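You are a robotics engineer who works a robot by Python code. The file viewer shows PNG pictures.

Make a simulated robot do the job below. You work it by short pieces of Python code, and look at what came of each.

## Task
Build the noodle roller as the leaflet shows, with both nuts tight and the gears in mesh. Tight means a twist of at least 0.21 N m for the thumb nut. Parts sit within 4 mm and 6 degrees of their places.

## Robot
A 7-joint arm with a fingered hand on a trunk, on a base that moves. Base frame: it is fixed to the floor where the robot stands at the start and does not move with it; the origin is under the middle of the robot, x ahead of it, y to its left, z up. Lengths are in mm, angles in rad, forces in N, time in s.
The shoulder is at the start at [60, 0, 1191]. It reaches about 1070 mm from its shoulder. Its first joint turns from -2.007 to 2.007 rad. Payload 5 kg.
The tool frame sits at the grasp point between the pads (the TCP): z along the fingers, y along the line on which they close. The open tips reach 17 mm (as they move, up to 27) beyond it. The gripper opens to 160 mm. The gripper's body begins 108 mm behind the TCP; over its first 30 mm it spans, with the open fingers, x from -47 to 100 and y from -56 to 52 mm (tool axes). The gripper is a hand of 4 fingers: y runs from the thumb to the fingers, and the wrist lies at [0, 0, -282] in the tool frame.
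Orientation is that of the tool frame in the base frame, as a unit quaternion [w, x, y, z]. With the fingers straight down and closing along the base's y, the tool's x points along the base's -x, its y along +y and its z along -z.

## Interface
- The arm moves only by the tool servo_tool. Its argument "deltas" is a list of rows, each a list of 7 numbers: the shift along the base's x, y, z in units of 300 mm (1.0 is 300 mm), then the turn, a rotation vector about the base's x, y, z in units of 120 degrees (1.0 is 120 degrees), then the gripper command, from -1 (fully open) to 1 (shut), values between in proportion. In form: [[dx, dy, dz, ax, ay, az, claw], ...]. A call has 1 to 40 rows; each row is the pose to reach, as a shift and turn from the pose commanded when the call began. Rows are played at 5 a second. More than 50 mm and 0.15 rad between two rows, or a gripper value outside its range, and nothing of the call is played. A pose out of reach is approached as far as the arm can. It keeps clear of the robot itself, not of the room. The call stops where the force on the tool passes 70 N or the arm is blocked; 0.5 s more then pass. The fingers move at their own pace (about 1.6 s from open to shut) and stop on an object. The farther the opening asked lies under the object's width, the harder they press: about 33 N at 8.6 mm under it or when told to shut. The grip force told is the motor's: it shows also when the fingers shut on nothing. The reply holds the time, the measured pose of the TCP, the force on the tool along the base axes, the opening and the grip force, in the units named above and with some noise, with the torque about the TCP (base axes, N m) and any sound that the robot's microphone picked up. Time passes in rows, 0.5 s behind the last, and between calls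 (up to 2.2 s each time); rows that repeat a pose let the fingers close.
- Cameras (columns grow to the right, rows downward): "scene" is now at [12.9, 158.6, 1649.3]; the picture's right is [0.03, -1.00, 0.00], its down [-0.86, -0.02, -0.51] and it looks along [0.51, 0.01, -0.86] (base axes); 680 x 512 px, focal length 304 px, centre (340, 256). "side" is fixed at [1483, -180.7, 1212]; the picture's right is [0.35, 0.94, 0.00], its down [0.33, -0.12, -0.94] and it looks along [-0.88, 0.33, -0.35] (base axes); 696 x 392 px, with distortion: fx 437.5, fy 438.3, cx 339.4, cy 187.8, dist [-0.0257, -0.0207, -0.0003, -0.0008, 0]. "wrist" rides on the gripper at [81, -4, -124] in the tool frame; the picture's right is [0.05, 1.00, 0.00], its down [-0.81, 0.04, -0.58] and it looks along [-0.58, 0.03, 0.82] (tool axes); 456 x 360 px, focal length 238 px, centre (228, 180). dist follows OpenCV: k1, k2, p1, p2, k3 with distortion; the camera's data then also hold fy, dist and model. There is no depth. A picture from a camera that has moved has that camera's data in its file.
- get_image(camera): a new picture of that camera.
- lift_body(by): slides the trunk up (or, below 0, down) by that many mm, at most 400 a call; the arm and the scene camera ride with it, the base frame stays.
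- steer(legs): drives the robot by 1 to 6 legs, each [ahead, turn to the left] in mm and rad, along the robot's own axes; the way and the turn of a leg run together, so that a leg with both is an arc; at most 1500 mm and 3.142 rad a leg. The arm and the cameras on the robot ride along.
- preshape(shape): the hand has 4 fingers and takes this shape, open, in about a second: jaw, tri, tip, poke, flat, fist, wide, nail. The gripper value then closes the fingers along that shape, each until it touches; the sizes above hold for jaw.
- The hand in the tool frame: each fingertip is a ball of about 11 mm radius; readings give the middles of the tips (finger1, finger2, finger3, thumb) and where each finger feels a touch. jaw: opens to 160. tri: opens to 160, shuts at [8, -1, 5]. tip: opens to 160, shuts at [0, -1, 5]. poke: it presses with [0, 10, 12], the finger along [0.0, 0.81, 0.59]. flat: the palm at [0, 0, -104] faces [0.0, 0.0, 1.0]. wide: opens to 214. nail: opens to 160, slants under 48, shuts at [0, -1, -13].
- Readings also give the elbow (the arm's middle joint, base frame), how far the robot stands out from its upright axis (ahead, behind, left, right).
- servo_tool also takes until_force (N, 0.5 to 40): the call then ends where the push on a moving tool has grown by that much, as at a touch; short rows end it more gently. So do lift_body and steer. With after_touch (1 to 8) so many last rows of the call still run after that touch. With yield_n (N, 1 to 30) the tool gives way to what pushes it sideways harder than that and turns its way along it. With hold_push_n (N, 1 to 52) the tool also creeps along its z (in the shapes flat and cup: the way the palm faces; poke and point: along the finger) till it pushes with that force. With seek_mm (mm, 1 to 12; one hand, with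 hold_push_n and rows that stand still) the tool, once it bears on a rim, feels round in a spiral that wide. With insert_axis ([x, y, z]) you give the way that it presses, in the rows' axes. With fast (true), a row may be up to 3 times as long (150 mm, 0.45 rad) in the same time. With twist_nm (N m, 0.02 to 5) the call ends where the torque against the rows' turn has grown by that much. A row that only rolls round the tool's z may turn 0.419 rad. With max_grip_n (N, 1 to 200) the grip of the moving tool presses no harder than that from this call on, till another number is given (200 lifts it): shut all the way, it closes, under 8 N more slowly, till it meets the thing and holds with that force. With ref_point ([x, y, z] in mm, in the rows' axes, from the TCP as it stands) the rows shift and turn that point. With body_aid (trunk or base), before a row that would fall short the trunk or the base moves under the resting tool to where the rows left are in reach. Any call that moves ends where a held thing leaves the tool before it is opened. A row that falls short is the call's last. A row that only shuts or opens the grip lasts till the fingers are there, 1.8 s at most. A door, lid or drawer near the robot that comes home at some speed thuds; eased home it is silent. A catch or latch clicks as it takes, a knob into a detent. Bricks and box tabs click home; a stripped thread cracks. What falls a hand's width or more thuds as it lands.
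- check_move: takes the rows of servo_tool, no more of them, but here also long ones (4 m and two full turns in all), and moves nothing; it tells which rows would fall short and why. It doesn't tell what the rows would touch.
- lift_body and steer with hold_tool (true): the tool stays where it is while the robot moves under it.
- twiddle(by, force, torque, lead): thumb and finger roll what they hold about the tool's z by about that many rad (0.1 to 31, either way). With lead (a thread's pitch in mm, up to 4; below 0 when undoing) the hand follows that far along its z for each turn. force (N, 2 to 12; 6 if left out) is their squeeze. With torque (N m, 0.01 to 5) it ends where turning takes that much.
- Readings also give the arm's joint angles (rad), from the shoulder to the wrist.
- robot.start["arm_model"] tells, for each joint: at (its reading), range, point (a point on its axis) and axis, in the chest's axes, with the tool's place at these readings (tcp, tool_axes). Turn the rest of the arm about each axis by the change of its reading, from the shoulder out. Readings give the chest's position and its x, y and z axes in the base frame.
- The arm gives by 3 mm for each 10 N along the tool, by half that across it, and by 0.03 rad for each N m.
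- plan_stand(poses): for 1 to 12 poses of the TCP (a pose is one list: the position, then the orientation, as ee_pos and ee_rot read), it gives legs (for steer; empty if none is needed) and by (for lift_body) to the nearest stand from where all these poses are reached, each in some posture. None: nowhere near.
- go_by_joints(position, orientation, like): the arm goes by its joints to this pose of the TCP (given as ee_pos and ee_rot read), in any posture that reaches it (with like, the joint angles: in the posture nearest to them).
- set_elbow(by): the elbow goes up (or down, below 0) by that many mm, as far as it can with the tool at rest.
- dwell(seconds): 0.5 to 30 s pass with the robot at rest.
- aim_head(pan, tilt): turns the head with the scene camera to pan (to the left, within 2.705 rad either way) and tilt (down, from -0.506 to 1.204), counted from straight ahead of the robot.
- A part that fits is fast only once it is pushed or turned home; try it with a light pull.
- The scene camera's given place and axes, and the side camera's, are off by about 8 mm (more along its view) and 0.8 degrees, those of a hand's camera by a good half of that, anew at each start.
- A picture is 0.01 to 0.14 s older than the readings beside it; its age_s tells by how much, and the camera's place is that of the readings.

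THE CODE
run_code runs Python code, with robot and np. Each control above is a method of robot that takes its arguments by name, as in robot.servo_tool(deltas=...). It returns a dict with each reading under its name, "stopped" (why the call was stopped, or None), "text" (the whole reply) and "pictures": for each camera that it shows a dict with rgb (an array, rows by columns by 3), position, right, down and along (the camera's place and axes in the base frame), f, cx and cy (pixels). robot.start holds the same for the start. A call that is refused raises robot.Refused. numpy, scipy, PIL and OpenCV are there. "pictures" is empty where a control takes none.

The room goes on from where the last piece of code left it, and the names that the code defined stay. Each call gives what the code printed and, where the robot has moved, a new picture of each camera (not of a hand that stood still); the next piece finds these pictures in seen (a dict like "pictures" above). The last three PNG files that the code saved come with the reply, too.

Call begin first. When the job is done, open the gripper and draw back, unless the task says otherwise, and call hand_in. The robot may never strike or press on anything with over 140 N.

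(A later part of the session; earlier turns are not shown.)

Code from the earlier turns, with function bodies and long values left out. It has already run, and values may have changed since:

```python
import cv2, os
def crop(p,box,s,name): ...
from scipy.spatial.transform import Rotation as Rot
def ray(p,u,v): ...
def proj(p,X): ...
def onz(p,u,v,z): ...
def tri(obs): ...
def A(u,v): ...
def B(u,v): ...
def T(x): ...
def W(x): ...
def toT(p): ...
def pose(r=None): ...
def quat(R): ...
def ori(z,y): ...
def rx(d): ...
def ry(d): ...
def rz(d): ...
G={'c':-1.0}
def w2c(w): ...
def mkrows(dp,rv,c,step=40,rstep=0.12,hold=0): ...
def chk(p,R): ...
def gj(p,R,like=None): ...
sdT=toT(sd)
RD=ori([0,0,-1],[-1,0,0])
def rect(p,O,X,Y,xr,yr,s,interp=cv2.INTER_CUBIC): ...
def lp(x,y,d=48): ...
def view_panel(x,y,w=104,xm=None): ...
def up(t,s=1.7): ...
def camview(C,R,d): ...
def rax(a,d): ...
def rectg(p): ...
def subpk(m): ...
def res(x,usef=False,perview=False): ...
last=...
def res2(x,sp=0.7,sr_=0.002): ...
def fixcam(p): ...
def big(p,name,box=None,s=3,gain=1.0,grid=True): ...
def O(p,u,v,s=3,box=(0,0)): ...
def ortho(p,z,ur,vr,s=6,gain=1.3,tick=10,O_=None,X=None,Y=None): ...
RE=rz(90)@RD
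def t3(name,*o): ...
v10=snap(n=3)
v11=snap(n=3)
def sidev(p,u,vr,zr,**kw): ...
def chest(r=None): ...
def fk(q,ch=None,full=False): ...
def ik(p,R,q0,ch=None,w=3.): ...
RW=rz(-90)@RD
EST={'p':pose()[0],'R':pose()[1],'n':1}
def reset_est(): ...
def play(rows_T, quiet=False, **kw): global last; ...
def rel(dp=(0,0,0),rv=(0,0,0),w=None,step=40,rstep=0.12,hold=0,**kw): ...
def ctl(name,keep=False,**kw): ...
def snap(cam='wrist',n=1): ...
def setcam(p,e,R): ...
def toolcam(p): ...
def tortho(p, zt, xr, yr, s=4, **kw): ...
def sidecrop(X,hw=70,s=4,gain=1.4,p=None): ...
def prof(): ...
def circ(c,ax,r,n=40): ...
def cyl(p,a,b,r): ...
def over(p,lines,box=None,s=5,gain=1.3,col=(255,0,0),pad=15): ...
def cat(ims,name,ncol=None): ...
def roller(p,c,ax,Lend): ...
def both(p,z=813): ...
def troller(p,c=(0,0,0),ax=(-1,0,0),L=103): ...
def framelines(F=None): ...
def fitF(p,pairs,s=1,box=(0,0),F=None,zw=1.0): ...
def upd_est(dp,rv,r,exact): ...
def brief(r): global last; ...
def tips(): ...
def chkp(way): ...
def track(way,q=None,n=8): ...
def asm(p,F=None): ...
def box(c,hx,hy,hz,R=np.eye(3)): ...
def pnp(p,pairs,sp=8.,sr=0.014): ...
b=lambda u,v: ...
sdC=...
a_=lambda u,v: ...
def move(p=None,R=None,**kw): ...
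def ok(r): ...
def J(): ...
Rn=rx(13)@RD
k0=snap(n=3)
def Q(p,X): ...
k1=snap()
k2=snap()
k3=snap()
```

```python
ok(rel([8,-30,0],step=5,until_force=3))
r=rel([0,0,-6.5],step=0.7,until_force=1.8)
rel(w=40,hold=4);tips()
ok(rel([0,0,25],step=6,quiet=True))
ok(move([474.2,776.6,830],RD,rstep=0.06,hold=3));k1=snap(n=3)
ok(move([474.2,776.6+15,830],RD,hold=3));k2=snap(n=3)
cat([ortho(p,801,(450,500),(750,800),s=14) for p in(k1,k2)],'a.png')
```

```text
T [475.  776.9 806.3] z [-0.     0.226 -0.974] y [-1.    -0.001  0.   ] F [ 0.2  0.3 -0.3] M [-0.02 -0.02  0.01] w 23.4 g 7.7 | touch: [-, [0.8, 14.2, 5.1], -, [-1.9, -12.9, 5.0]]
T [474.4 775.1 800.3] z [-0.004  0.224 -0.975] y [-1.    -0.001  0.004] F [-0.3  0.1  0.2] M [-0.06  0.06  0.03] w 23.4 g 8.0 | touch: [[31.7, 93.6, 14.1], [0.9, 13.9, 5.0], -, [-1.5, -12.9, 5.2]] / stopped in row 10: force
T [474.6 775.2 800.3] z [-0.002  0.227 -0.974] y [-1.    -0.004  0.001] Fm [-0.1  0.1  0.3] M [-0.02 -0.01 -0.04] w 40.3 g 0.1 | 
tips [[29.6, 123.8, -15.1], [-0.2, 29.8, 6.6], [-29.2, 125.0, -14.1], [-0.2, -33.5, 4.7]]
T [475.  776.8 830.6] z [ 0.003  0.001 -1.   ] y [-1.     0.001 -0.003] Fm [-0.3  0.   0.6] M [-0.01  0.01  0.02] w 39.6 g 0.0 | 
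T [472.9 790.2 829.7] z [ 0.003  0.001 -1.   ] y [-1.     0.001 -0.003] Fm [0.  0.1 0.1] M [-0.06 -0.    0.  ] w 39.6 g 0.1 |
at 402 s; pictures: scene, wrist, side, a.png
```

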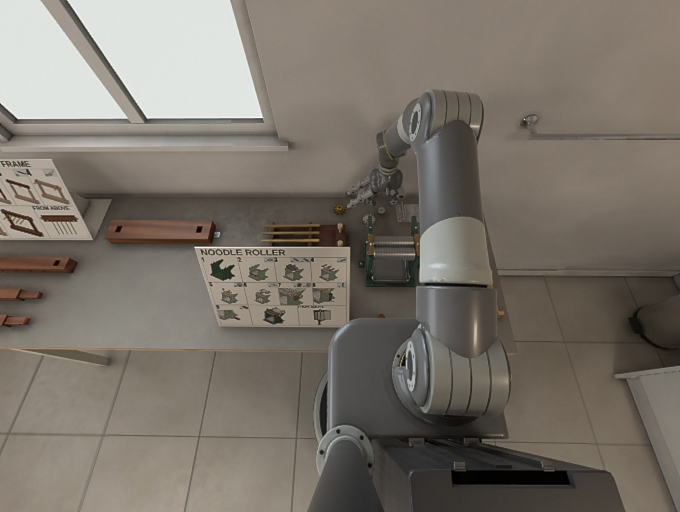

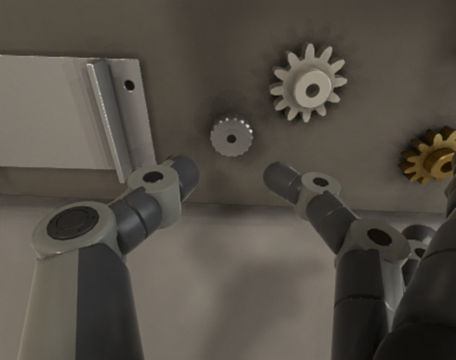

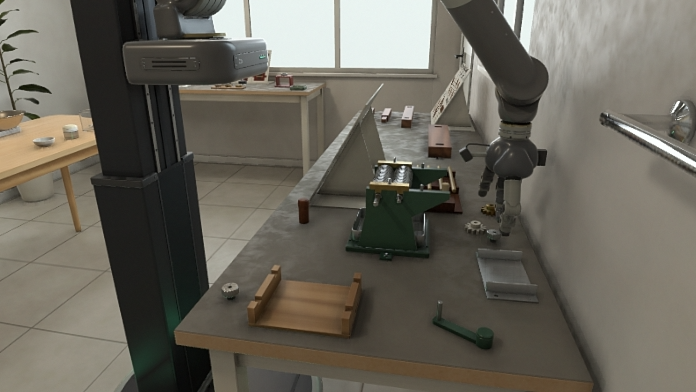

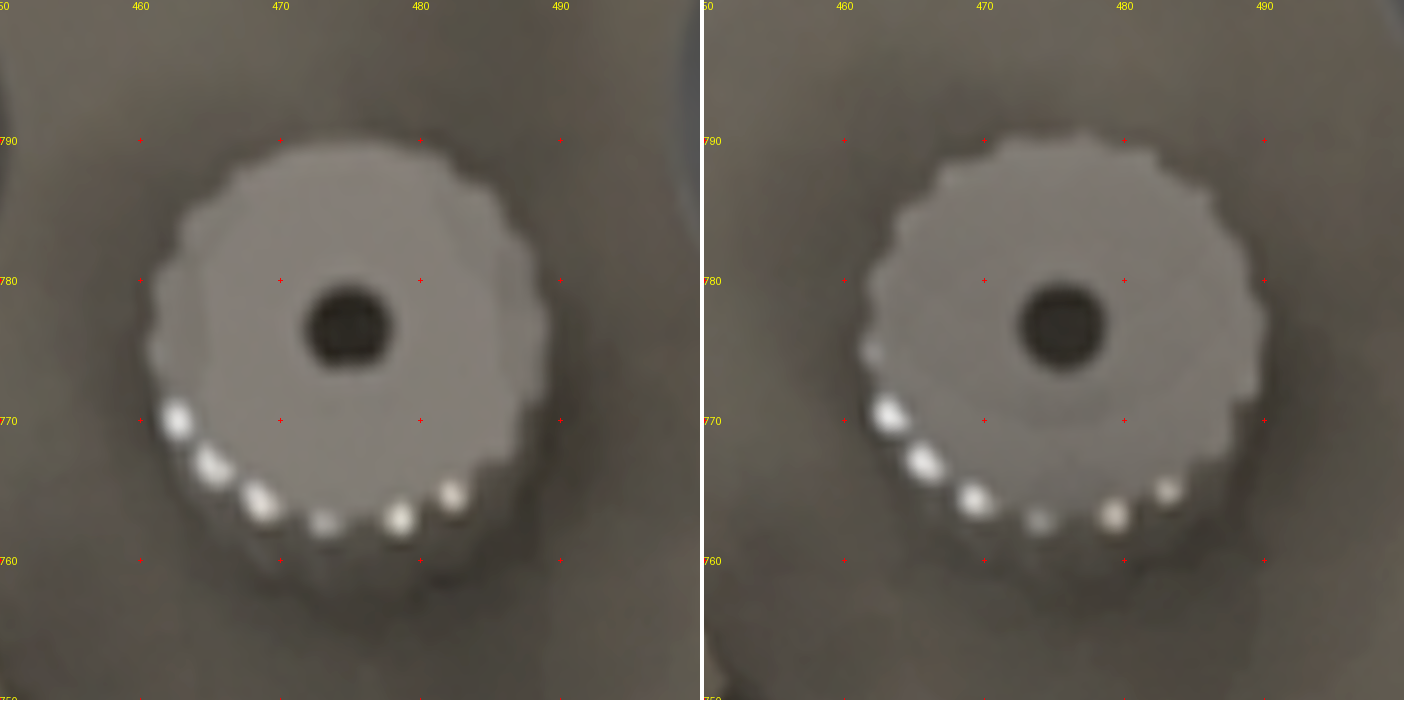

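```python
ok(move([474.2,776.3,815],RD,w=38,step=6,hold=1,quiet=True))
r=move([474.2,776.3,800.0],RD,step=2,until_force=2.5);k1=snap()
r=rel(w=0,hold=4,max_grip_n=10);tips();k2=snap()
r=rel([0,0,10],step=3,hold=2);k3=snap(n=2)
cat([tortho(p,-1,(-25,25),(-25,25),s=12) for p in(k1,k2,k3)],'a.png')
```

```text
T [473.7 777.9 799.1] z [ 0.003  0.001 -1.   ] y [-1.     0.001 -0.003] F [0.3 0.7 0.5] M [ 0.04  0.03 -0.04] w 38.7 g 0.0 | 
T [473.6 778.  799.2] z [ 0.003  0.001 -1.   ] y [-1.     0.001 -0.003] Fm [ 0.1 -0.1  0.1] M [-0.01  0.02  0.02] w 23.7 g 10.5 | touch: [-, [0.7, 12.8, 6.7], -, [-1.0, -14.6, 4.1]]
tips [[30.2, 97.3, 3.2], [0.0, 21.3, 6.0], [-29.5, 96.7, 4.2], [-0.6, -24.5, 3.8]]
T [473.9 776.2 809.4] z [ 0.003  0.001 -1.   ] y [-1.     0.001 -0.003] Fm [ 0.1 -0.4 -0.5] M [-0.01  0.   -0.02] w 23.7 g 10.4 | touch: [-, [1.3, 13.1, 5.8], -, [-1.1, -14.7, 4.3]]
at 409 s; pictures: scene, wrist, side, a.png
```

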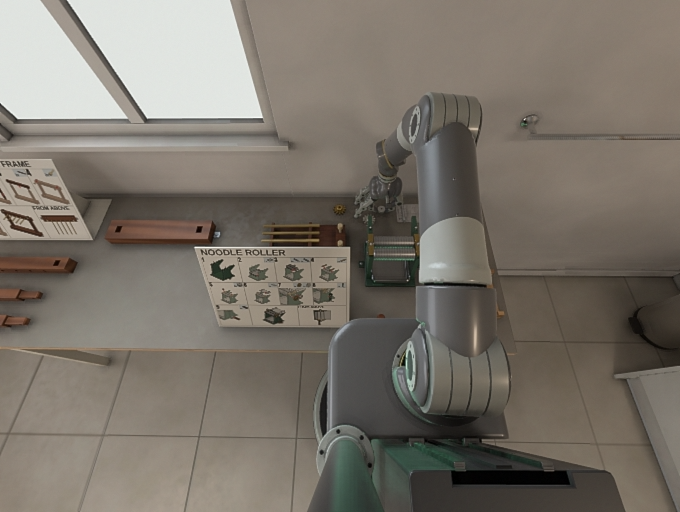

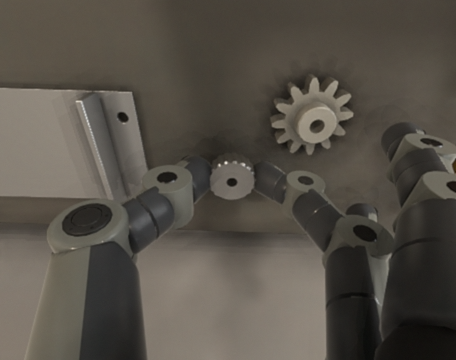

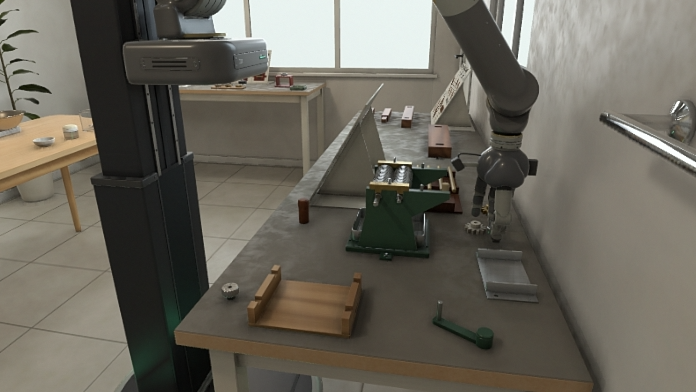

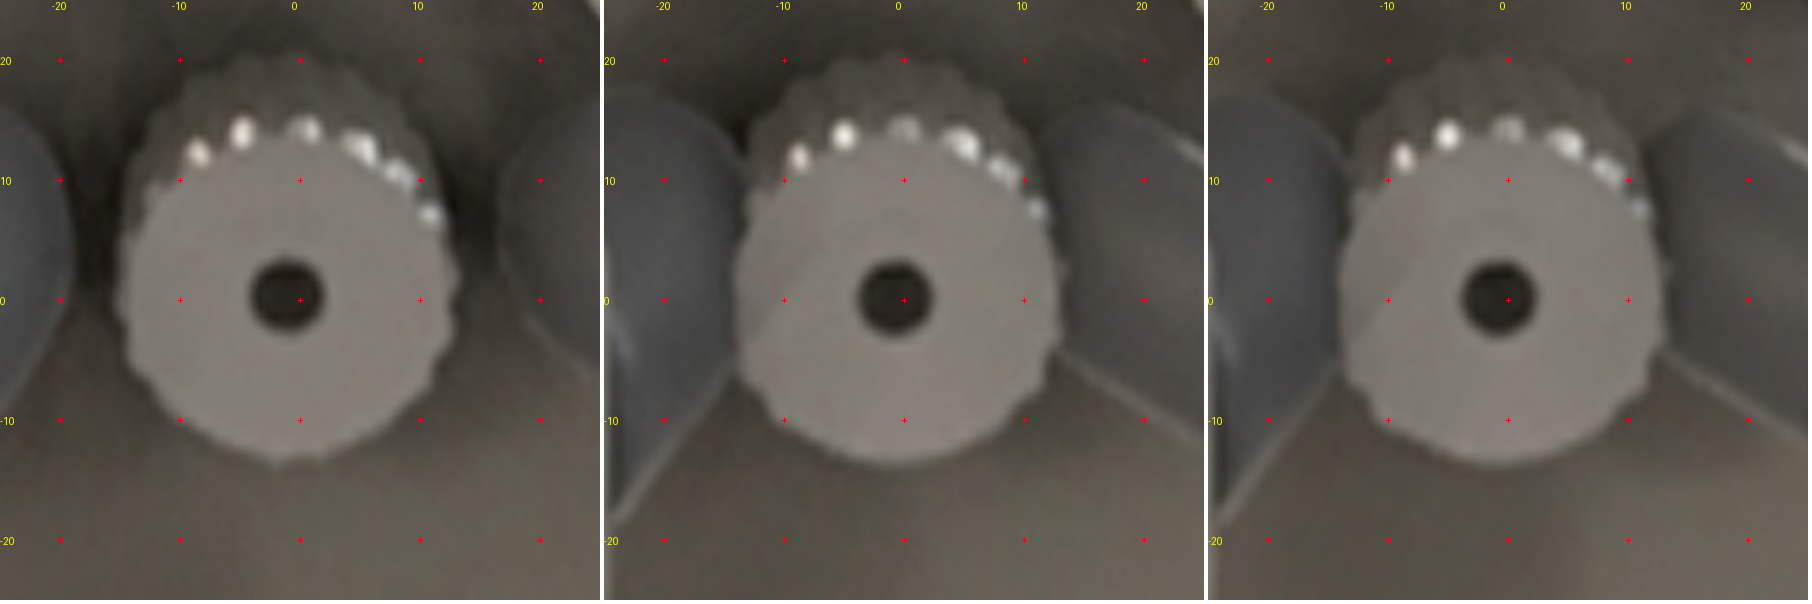

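```python
ok(move([480,770,990],RD,step=25,quiet=True))
ok(move([470,600,990],RW,step=25,quiet=True));J()
ok(move([417.6+60,556,970],RW,step=15,hold=3));h0=snap(n=3)
ok(move([417.6+15,556,970],RW,step=15,hold=3));h1=snap(n=3)
cat([ortho(p,939,(400,435),(538,573),s=18,tick=5) for p in(h0,h1)]+[tortho(h1,-1,(-17,18),(-17,18),s=18,tick=5)],'a.png')
```

```text
J [-0.23, 0.576, -0.216, 2.105, 0.11, 0.567, -0.311] elbow [ 446.  385. 1604.] chest [ 495.   87. 1297.]
T [479.3 556.6 969.7] z [-0.002  0.006 -1.   ] y [-0.004  1.     0.006] Fm [-0.1 -0.3 -0.6] M [-0.01 -0.01 -0.01] w 23.7 g 10.2 | touch: [-, [1.2, 11.6, 6.2], -, [-1.6, -12.9, 4.8]]
T [432.1 555.  969.8] z [-0.002  0.006 -1.   ] y [-0.004  1.     0.006] Fm [-0.1 -0.1 -0.5] M [ 0.01 -0.01  0.01] w 23.7 g 10.0 | touch: [-, [0.7, 13.0, 6.3], -, [-0.6, -13.4, 3.6]]
scaled by 0.9989484752891693
at 417 s; pictures: scene, wrist, side, a.png
```

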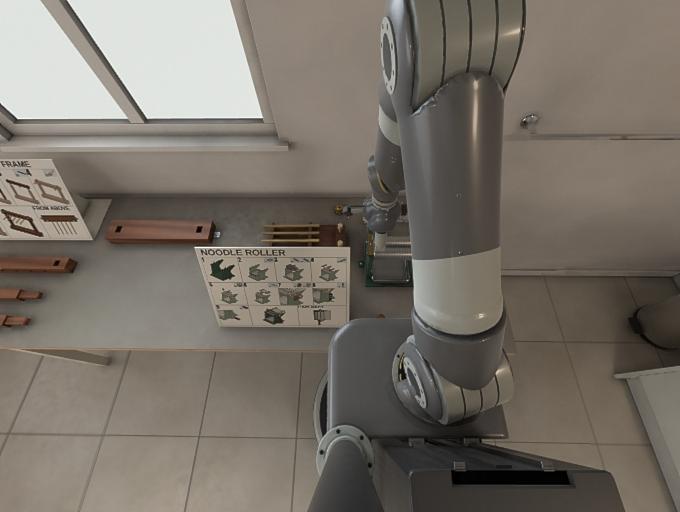

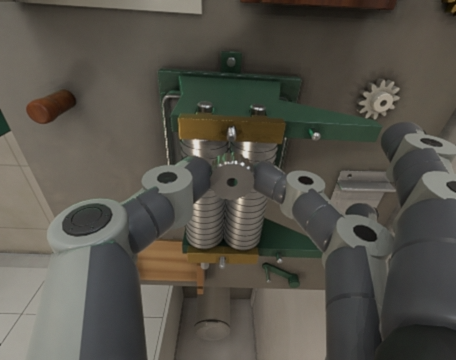

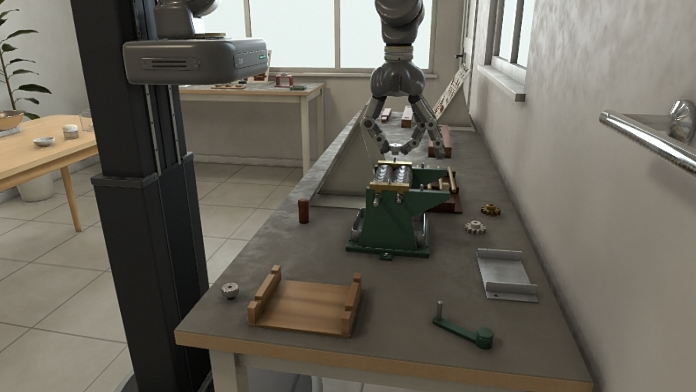

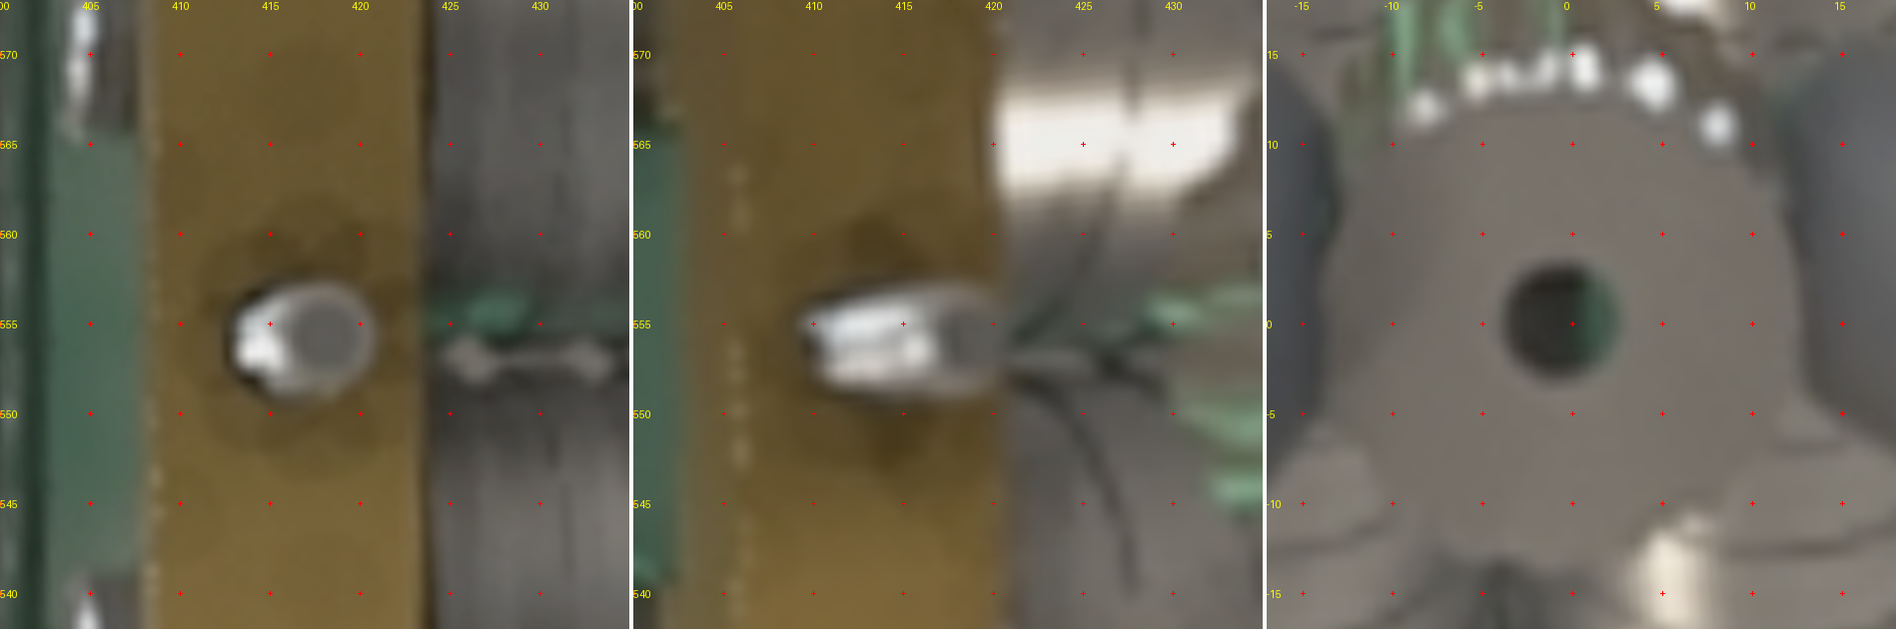

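```python
ok(move([417.9,554.9,968],RW,step=8,hold=2))
r=rel([0,0,-16],step=0.7,until_force=2.5);tips();h2=snap(n=2)
r=ctl('dwell',keep=True,seconds=0.6)
cat([tortho(h2,-1,(-25,35),(-25,25),s=12),sidecrop(np.array([418,555,945]),hw=30,s=12)],'a.png')
```

```text
T [419.4 553.9 966.6] z [-0.002  0.006 -1.   ] y [-0.004  1.     0.006] Fm [-0.3 -0.  -0.5] M [-0.01 -0.01  0.03] w 23.7 g 10.1 | touch: [-, [0.9, 13.2, 6.2], -, [-1.3, -13.2, 4.0]]
T [418. 555. 952.] z [ 0.001  0.004 -1.   ] y [-0.002  1.     0.004] F [ 2.   1.9 -1.7] M [ 0.    0.   -0.03] w 23.6 g 10.3 | touch: [-, [0.9, 13.3, 5.5], -, [-0.8, -12.8, 3.2]] / stopped in row 23: force
tips [[30.4, 96.1, 4.3], [0.0, 21.3, 6.0], [-30.1, 95.5, 4.5], [0.0, -23.2, 3.5]]
T [418. 555. 952.] z [ 0.001  0.004 -1.   ] y [-0.002  1.     0.004] Fm [ 2.3  1.4 -0.9] M [0.03 0.03 0.03] w 23.6 g 10.0 | touch: [-, [-0.1, 12.6, 5.9], -, [-1.3, -12.9, 3.7]]
at 424 s; pictures: scene, wrist, side, a.png
```

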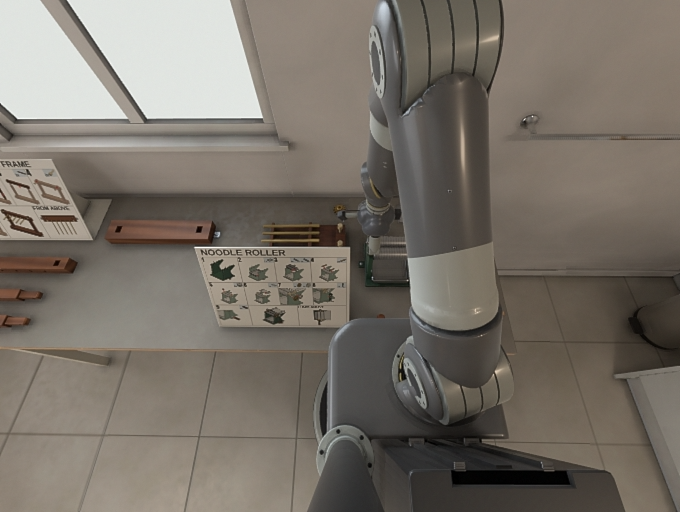

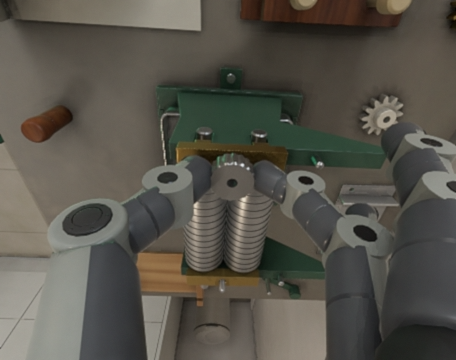

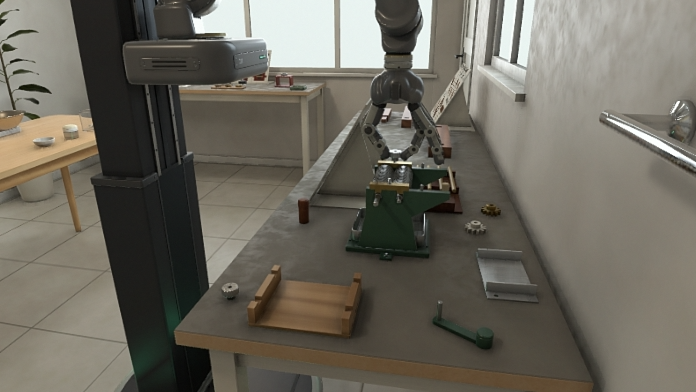

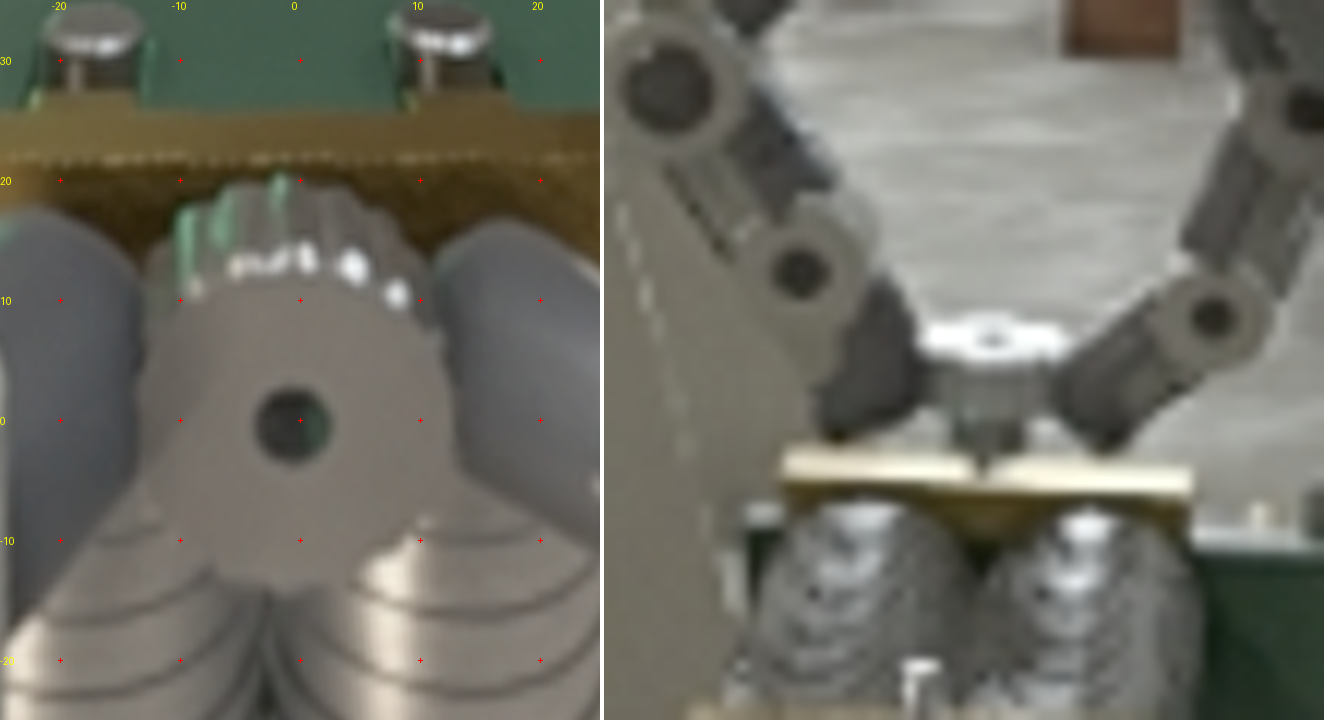

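```python
r=rel([0.5,0.3,0],hold=3)
r=robot.twiddle(by=6.28,force=6,torque=0.12,lead=1.0);brief(r);reset_est();tips();J()
h3=snap(n=2)
cat([tortho(h3,-1,(-25,35),(-25,25),s=12),sidecrop(np.array([418,555,945]),hw=30,s=12)],'a.png')
```

```text
T [418.2 555.1 952.2] z [ 0.001  0.004 -1.   ] y [-0.004  1.     0.004] Fm [ 1.3  0.1 -2.6] M [ 0.03 -0.01  0.01] w 23.6 g 9.9 | touch: [-, [0.7, 13.3, 5.8], -, [-0.9, -12.8, 4.0]]
T [416.6 553.5 950.7] z [-0.005 -0.004 -1.   ] y [-0.002 -1.     0.004] Fm [ 0.1 -0.   0.3] M [-0.01  0.   -0.01] w 32.5 g 0.1 | fingers rolled: 6.283 / strokes: 3
tips [[29.5, 124.5, -13.6], [-0.5, 26.8, 7.3], [-30.1, 123.8, -14.0], [0.3, -28.6, 4.0]]
J [-0.925, 0.85, -0.855, 2.21, 0.976, 0.777, 2.143] elbow [ 265.  351. 1534.] chest [ 495.   87. 1297.]
at 444 s; pictures: scene, wrist, side, a.png
```

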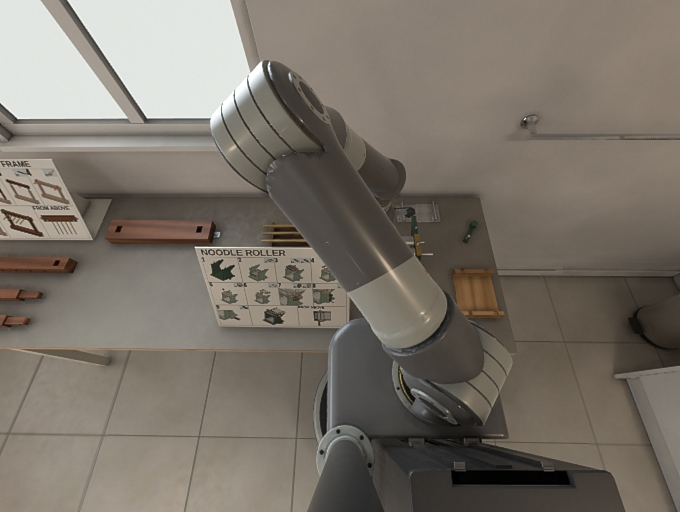

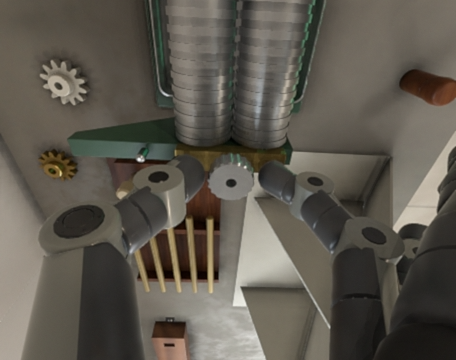

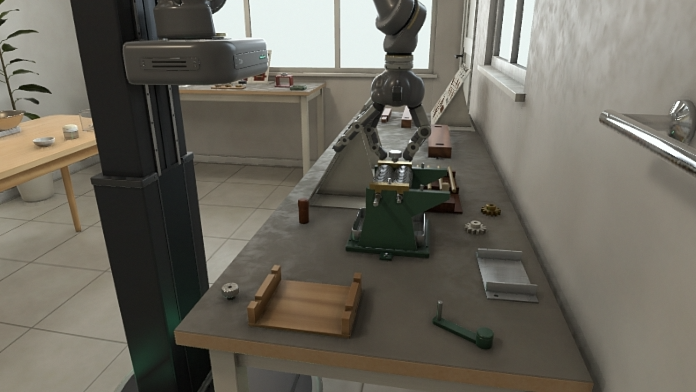

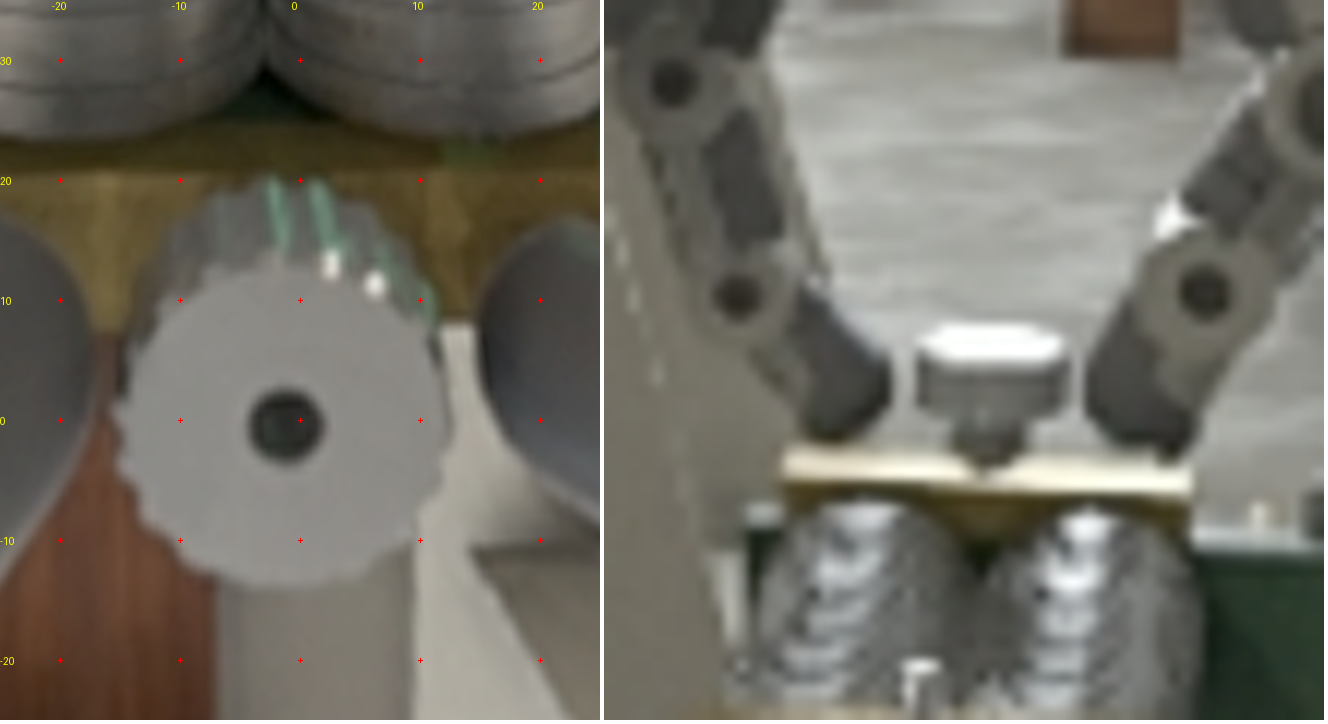

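```python
sd4=snap('side',n=2)
def diffim(a,b,box,s=3):
    A_=a['rgb'].astype(float);B_=b['rgb'].astype(float);B_*=A_.mean()/B_.mean()
    d=np.clip(np.abs(cv2.GaussianBlur(A_-B_,(0,0),0.7))*4,0,255).astype(np.uint8)
    return big({'rgb':d},None,box,s)
cat([diffim(sdT,sd4,(200,60,560,370),2.6),big(sd4,None,(200,60,560,370),2.6)],'a.png')
print(last['text'][-400:])
```

```text
.925, 0.85, -0.855, 2.21, 0.976, 0.777, 2.143]
elbow: [408.2, 164.0, 1533.7]
trunk travel left (down, up): [-907.0, 83.0]
robot x, y, heading: [467.6, -180.6, 1.037]
stands out: [552.0, 302.0, 345.0, 345.0]
chest position: [468.5, -181.0, 1296.8]
chest axes: [[0.5057, 0.8627, -0.0001], [-0.8627, 0.5057, -0.0001], [-0.0001, 0.0001, 1.0]]
head pan, tilt: [0.0, 1.101]
fingers rolled: 6.283
strokes: 3
at 444 s; pictures: a.png
```

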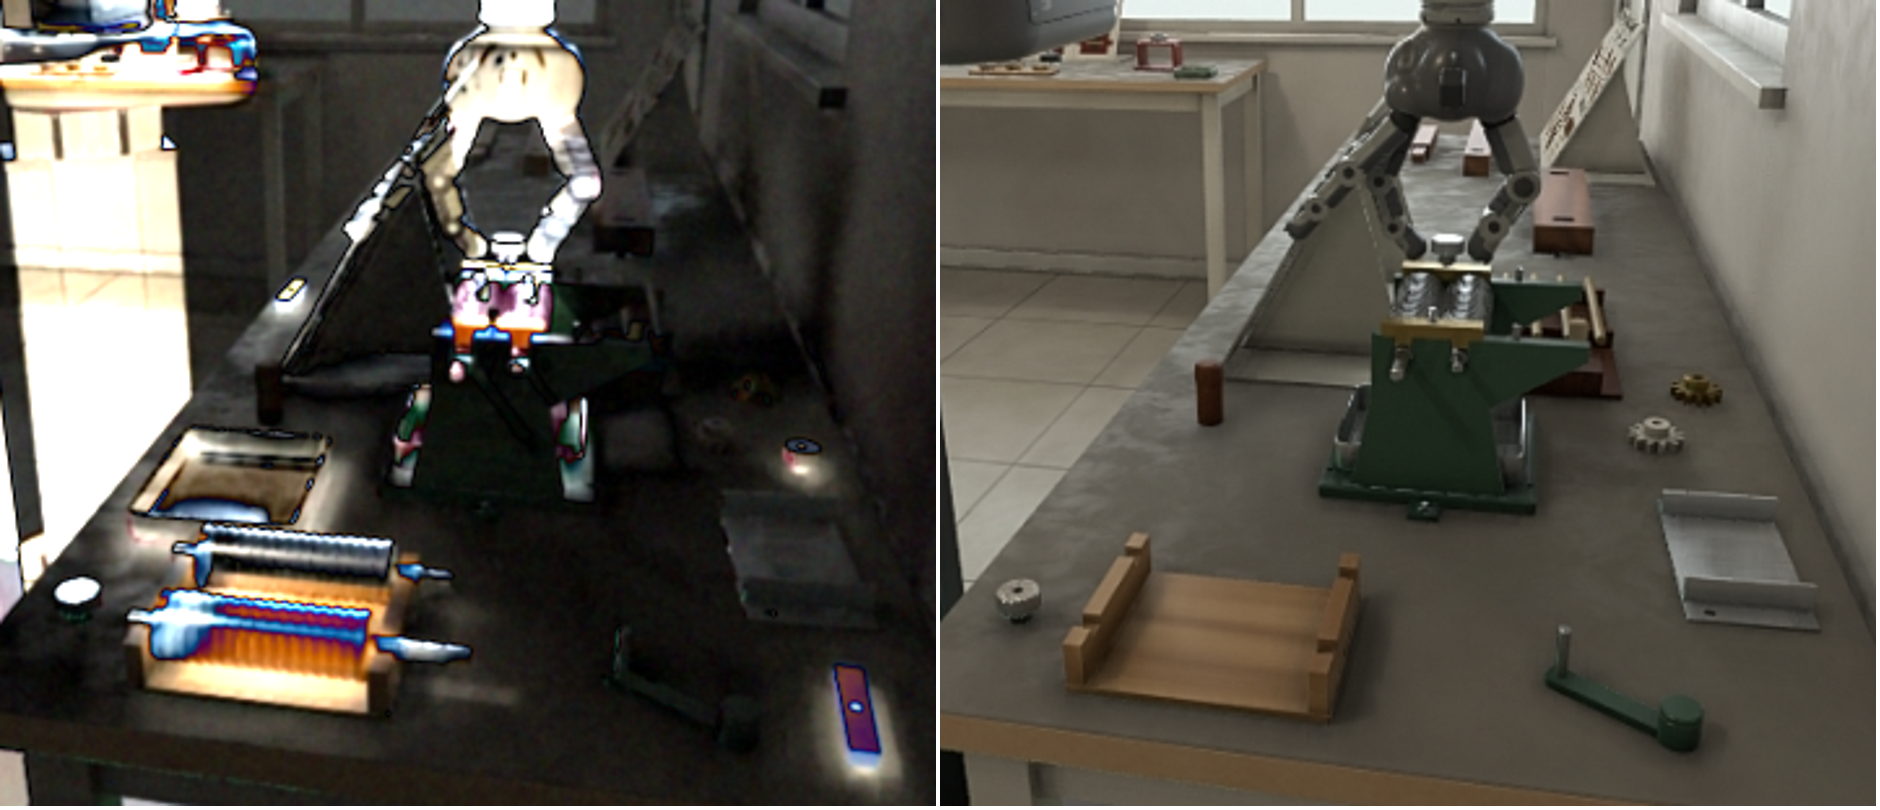

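```python
def turn(ang,w=None,lead=0.,off=(0,-0.9,0),rstep=0.14,hold=0,**kw):
    c=G['c'] if w is None else w2c(w)
    p0,R0=EST['p'],EST['R'];z=R0[:,2];a=-(R0@np.array(off,float))
    n=int(np.ceil(abs(ang)/rstep));rows=[]
    for k in range(1,n+1):
        t=ang*k/n;rows.append((Rot.from_rotvec(z*t).as_matrix()@a-a+z*lead*t/(2*np.pi),z*t,c))
    return play(rows+[rows[-1]]*hold,**kw)
def darkhole(p,zt=-1,rad=7):
    a=rect(toolcam(p),[0,0,zt],[0,1,0],[1,0,0],(-rad,rad),(-rad,rad),8).astype(float).mean(2)
    t=(np.percentile(a,5)+np.percentile(a,70))/2;m=(a<t).astype(np.uint8)
    n,lab,st,ce=cv2.connectedComponentsWithStats(m);k=1+np.argmax(st[1:,4])
    return np.array([rad-ce[k][1]/8,ce[k][0]/8-rad]),2*np.sqrt(st[k,4]/np.pi)/8
def yaw(): 
    y=pose()[1][:,1];return np.degrees(np.arctan2(y[1],y[0]))
print(darkhole(h3))
move(R=RE,w=36,quiet=True)
ok(turn(-np.pi*0.97,hold=2));J();p=snap(n=2);print(darkhole(p),yaw())
```

```text
(array([-0.489, -1.206]), np.float64(6.194855579675225))
T [417.4 556.7 951.4] z [ 0.    -0.002 -1.   ] y [ 0.092  0.996 -0.002] Fm [-0.  -0.1  0.1] M [-0.03  0.01 -0.02] w 34.6 g 0.1 | 
J [-0.311, 0.614, -0.152, 2.206, 0.161, 0.393, -0.056] elbow [ 418.  391. 1596.] chest [ 495.   87. 1297.]
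(array([-0.771, -2.303]), np.float64(6.2028789680652086)) 84.7374280697171
at 449 s; pictures: scene, wrist, side
```

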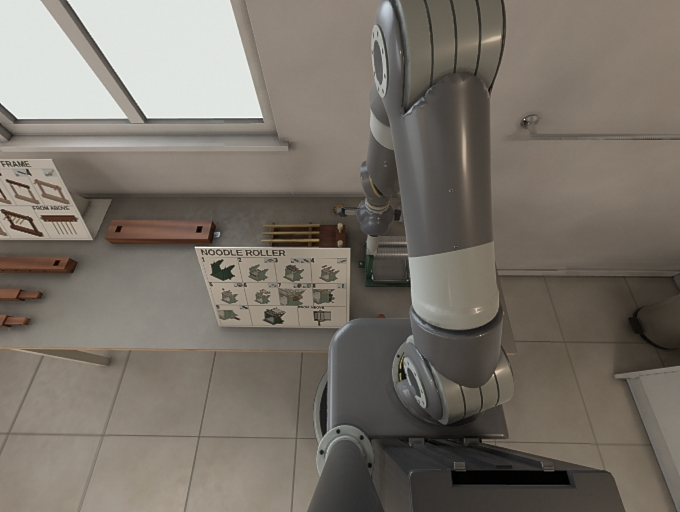

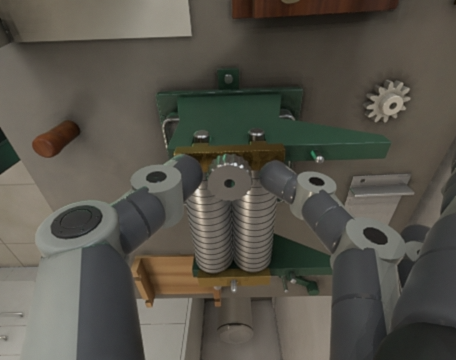

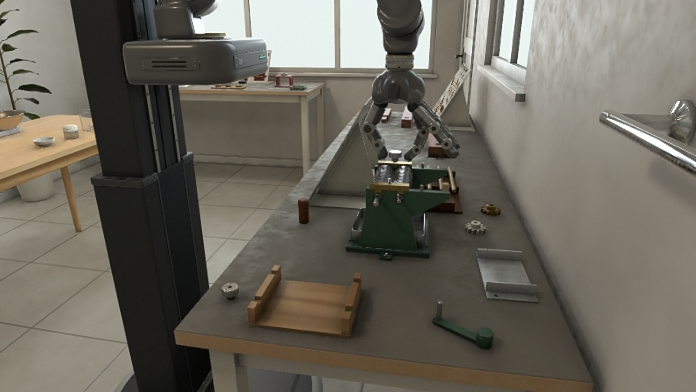

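```python
r=rel(w=0,hold=4,max_grip_n=6)
r=turn(3.0,lead=1.0,twist_nm=0.08,hold=2);print(yaw());J()
p=snap(n=2);print(darkhole(p))
sidecrop(np.array([418,555,945]),hw=30,s=12).save('a.png')
```

```text
T [417.4 556.5 951.2] z [ 0.  0. -1.] y [0.092 0.996 0.   ] Fm [ 0.1 -0.2  0. ] M [-0.02 -0.    0.02] w 21.3 g 6.6 | touch: [-, [-1.0, 12.4, 6.6], -, [1.2, -13.6, 3.5]]
T [418.3 554.8 951.7] z [ 0.  0. -1.] y [ 0.044 -0.999  0.   ] Fm [2.5 0.2 0.5] M [-0.02 -0.03  0.03] w 20.4 g 5.7 | touch: [-, [-0.9, 12.5, 7.1], -, [0.9, -14.2, 4.2]]
-87.50055489837119
J [-0.93, 0.848, -0.855, 2.213, 0.977, 0.766, 2.103] elbow [ 267.  350. 1535.] chest [ 495.   87. 1297.]
(array([-1.025, -1.407]), np.float64(6.217294974781563))
at 456 s; pictures: scene, wrist, side, a.png
```

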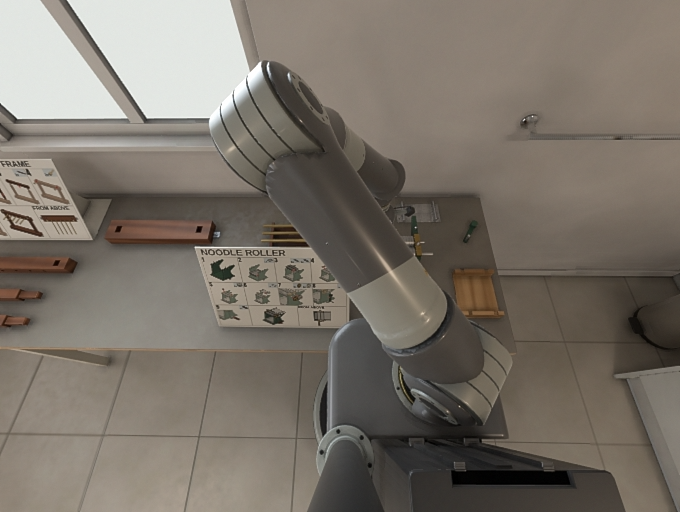

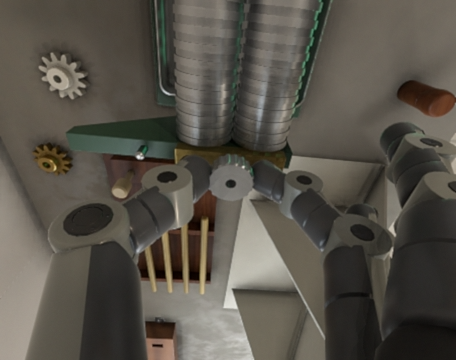

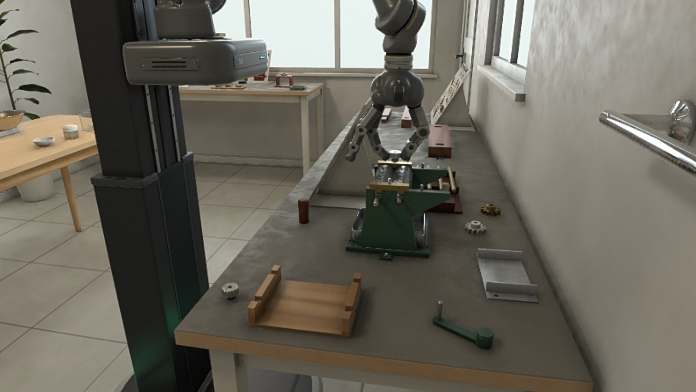

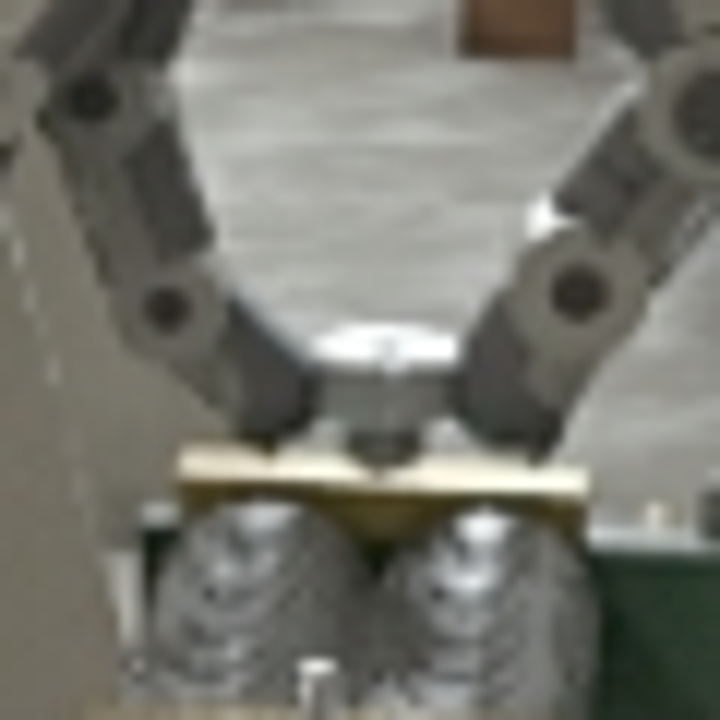

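```python
def center(tx=-0.5,ty=-1.3):
    p=snap(n=2);h,d=darkhole(p);e=h-[tx,ty];print('hole',h,round(d,2))
    if np.linalg.norm(e)<3 and np.linalg.norm(e)>0.3: rel(EST['R']@np.array([e[0]*0.7,e[1],0]),quiet=True)
def stroke(y0,ang=3.0,g=6,tw=0.08,rstep=0.14):
    rel(w=36,hold=1,quiet=True)
    back=np.radians((y0-yaw())%360)
    assert back<3.4,back
    if back>0.02: ok(turn(-back,hold=2,quiet=True))
    center()
    rel(w=0,hold=4,max_grip_n=g,quiet=True)
    r=turn(ang,lead=1.0,twist_nm=tw,hold=2,rstep=rstep);print('yaw',round(yaw(),1))
    return r
for i in range(7):
    r=stroke(86)
    if r['stopped']:break
sidecrop(np.array([418,555,945]),hw=30,s=12).save('a.png')
```

```text
hole [-0.779 -3.119] 6.28
T [417.5 553.4 949.4] z [ 0.002  0.007 -1.   ] y [ 0.07  -0.998 -0.007] Fm [ 0.   3.  -0.1] M [ 0.02 -0.01  0.04] w 21.1 g 5.7 | touch: [-, [-1.9, 12.2, 6.5], -, [1.9, -14.6, 3.3]]
yaw -86.0
hole [-1.224 -0.803] 6.29
T [417.8 554.2 948.9] z [ 0.002  0.007 -1.   ] y [ 0.07  -0.998 -0.007] Fm [-1.1  1.6  0.3] M [-0.01  0.01 -0.01] w 23.4 g 6.2 | touch: [-, [0.0, 12.9, 6.2], -, [1.3, -15.0, 3.5]]
yaw -86.0
hole [-0.017 -1.563] 6.25
T [418.2 554.7 949.6] z [-0.     0.008 -1.   ] y [ 0.06  -0.998 -0.008] Fm [-0.3  3.1  0.1] M [0.01 0.01 0.  ] w 22.3 g 6.0 | touch: [-, [0.5, 11.4, 5.9], -, [-2.2, -14.2, 4.0]]
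yaw -86.6
hole [-0.517 -0.863] 6.3
T [418.9 554.8 948.6] z [ 0.     0.013 -1.   ] y [ 0.068 -0.998 -0.013] Fm [-0.4  2.7  0.4] M [0.02 0.02 0.04] w 21.6 g 6.2 | touch: [-, [-1.2, 12.1, 5.7], -, [1.5, -14.3, 4.9]]
yaw -86.1
hole [-0.971 -1.207] 6.29
T [417.9 555.4 946.8] z [ 0.002  0.013 -1.   ] y [ 0.075 -0.997 -0.013] Fm [-1.   0.3 -0.3] M [-0.03 -0.02  0.02] w 22.9 g 6.0 | touch: [-, [-2.4, 12.7, 6.3], -, [2.0, -14.7, 4.3]]
yaw -85.7
hole [-0.587 -1.245] 6.28
T [417.8 554.6 948.4] z [-0.003  0.01  -1.   ] y [ 0.083 -0.997 -0.01 ] F [0.6 0.2 0.6] M [ 0.   -0.02  0.11] w 24.6 g 5.8 | touch: [-, [-1.8, 12.8, 5.8], -, [1.9, -14.3, 4.7]] / stopped in row 23: the torque grew by the amount asked; the commanded pose is now the measured one
yaw -85.3
at 539 s; pictures: scene, wrist, side, a.png
```

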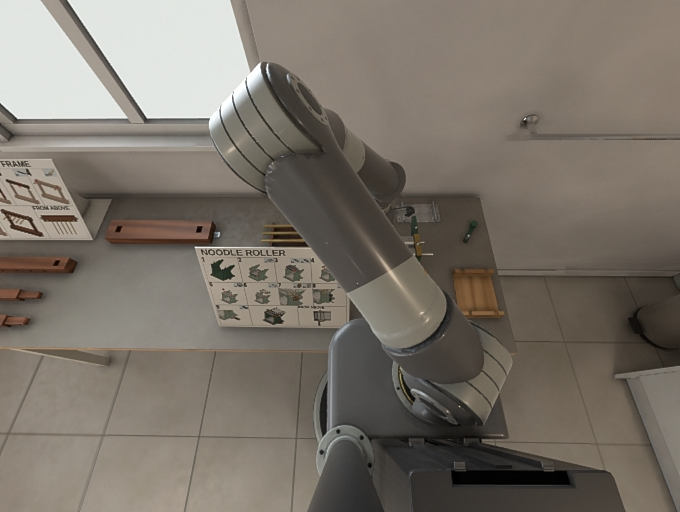

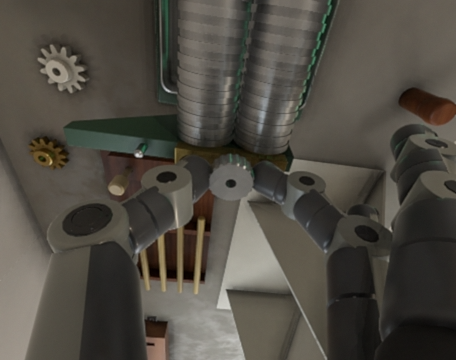

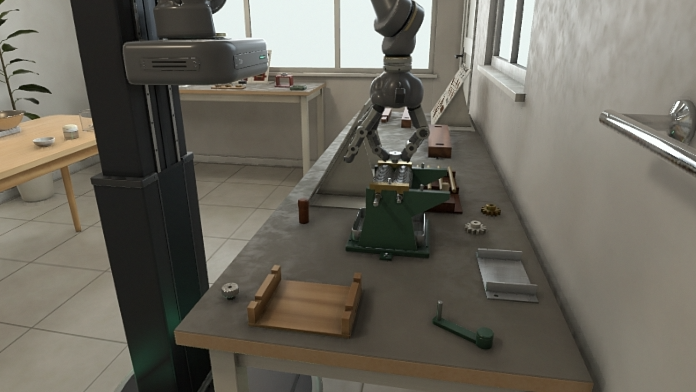

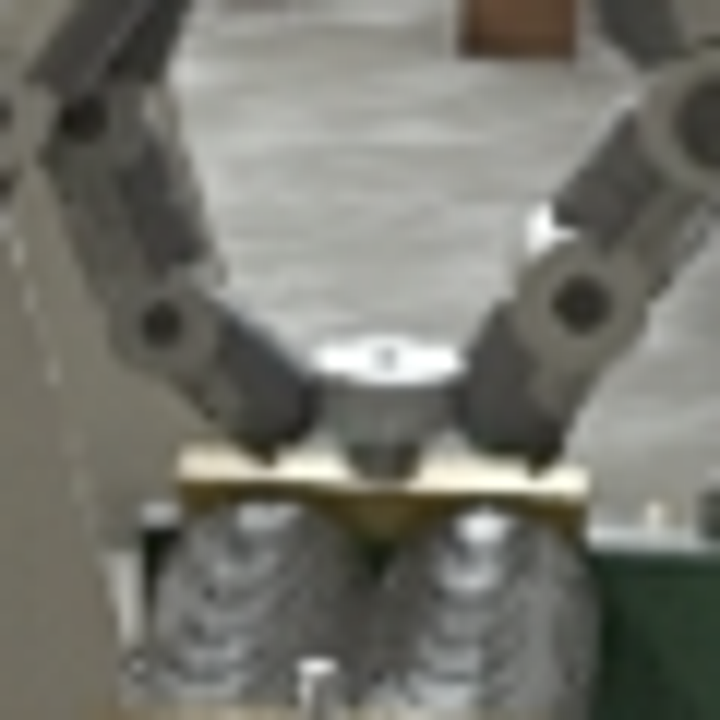

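```python
def torque_z(n=4):
    v=[]
    for i in range(n):
        r=robot.dwell(seconds=0.5);v.append(r['torque'][2])
    global last;last=r
    return float(np.mean(v))
rel(w=36,hold=1,quiet=True)
ok(turn(-np.radians((30-yaw())%360),hold=2,quiet=True))
move(R=rz(-60)@RW,quiet=True,hold=1)
center();center()
rel(w=0,hold=5,max_grip_n=25);m0=torque_z();print('m0',m0)
for i in range(12):
    r=turn(0.05,lead=1.0,rstep=0.025,hold=1,quiet=True);m=torque_z(2);print(round(yaw(),1),round(m,3),r.get('touch'),[l for l in r['text'].split('\n') if 'sound' in l or 'heard' in l])
    if m>0.27:break
print(torque_z(6))
```

```text
hole [-0.912 -2.104] 6.16
hole [-0.81  -2.095] 6.16
T [418.2 554.9 948.4] z [ 0.002 -0.001 -1.   ] y [0.869 0.495 0.001] Fm [-0.2 -0.4  0. ] M [-0.02 -0.02 -0.11] w 22.6 g 25.2 | touch: [-, [1.8, 13.8, 6.6], -, [-2.1, -13.4, 4.1]]
m0 -0.09000000000000001
27.1 0.01 [None, [1.3, 13.0, 4.8], None, [-1.1, -13.2, 4.0]] []
24.3 0.125 [None, [0.7, 12.4, 4.5], None, [-0.8, -12.3, 3.9]] []
21.7 0.15 [None, [0.7, 13.5, 5.5], None, [-0.8, -13.0, 4.4]] []
18.7 0.175 [None, [0.0, 12.6, 4.4], None, [-1.5, -13.0, 3.8]] []
15.8 0.155 [None, [-0.5, 13.0, 5.2], None, [-1.1, -13.6, 5.0]] []
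13.1 0.18 [None, [0.8, 12.5, 5.1], None, [0.9, -12.5, 4.3]] []
10.0 0.185 [None, [0.0, 13.0, 5.0], None, [-0.4, -13.6, 4.4]] []
7.4 0.2 [None, [-0.9, 13.5, 6.2], None, [0.0, -13.0, 4.6]] []
4.2 0.23 [None, [-0.3, 13.3, 5.0], None, [0.0, -12.5, 3.3]] []
1.5 0.2 [None, [-0.1, 12.6, 5.8], None, [-0.6, -13.0, 3.7]] []
-1.0 0.23 [None, [0.3, 13.0, 6.3], None, [-0.7, -12.4, 4.0]] []
-4.1 0.245 [None, [0.1, 13.1, 5.6], None, [-0.1, -12.9, 3.8]] []
0.24
at 574 s; pictures: scene, wrist, side
```

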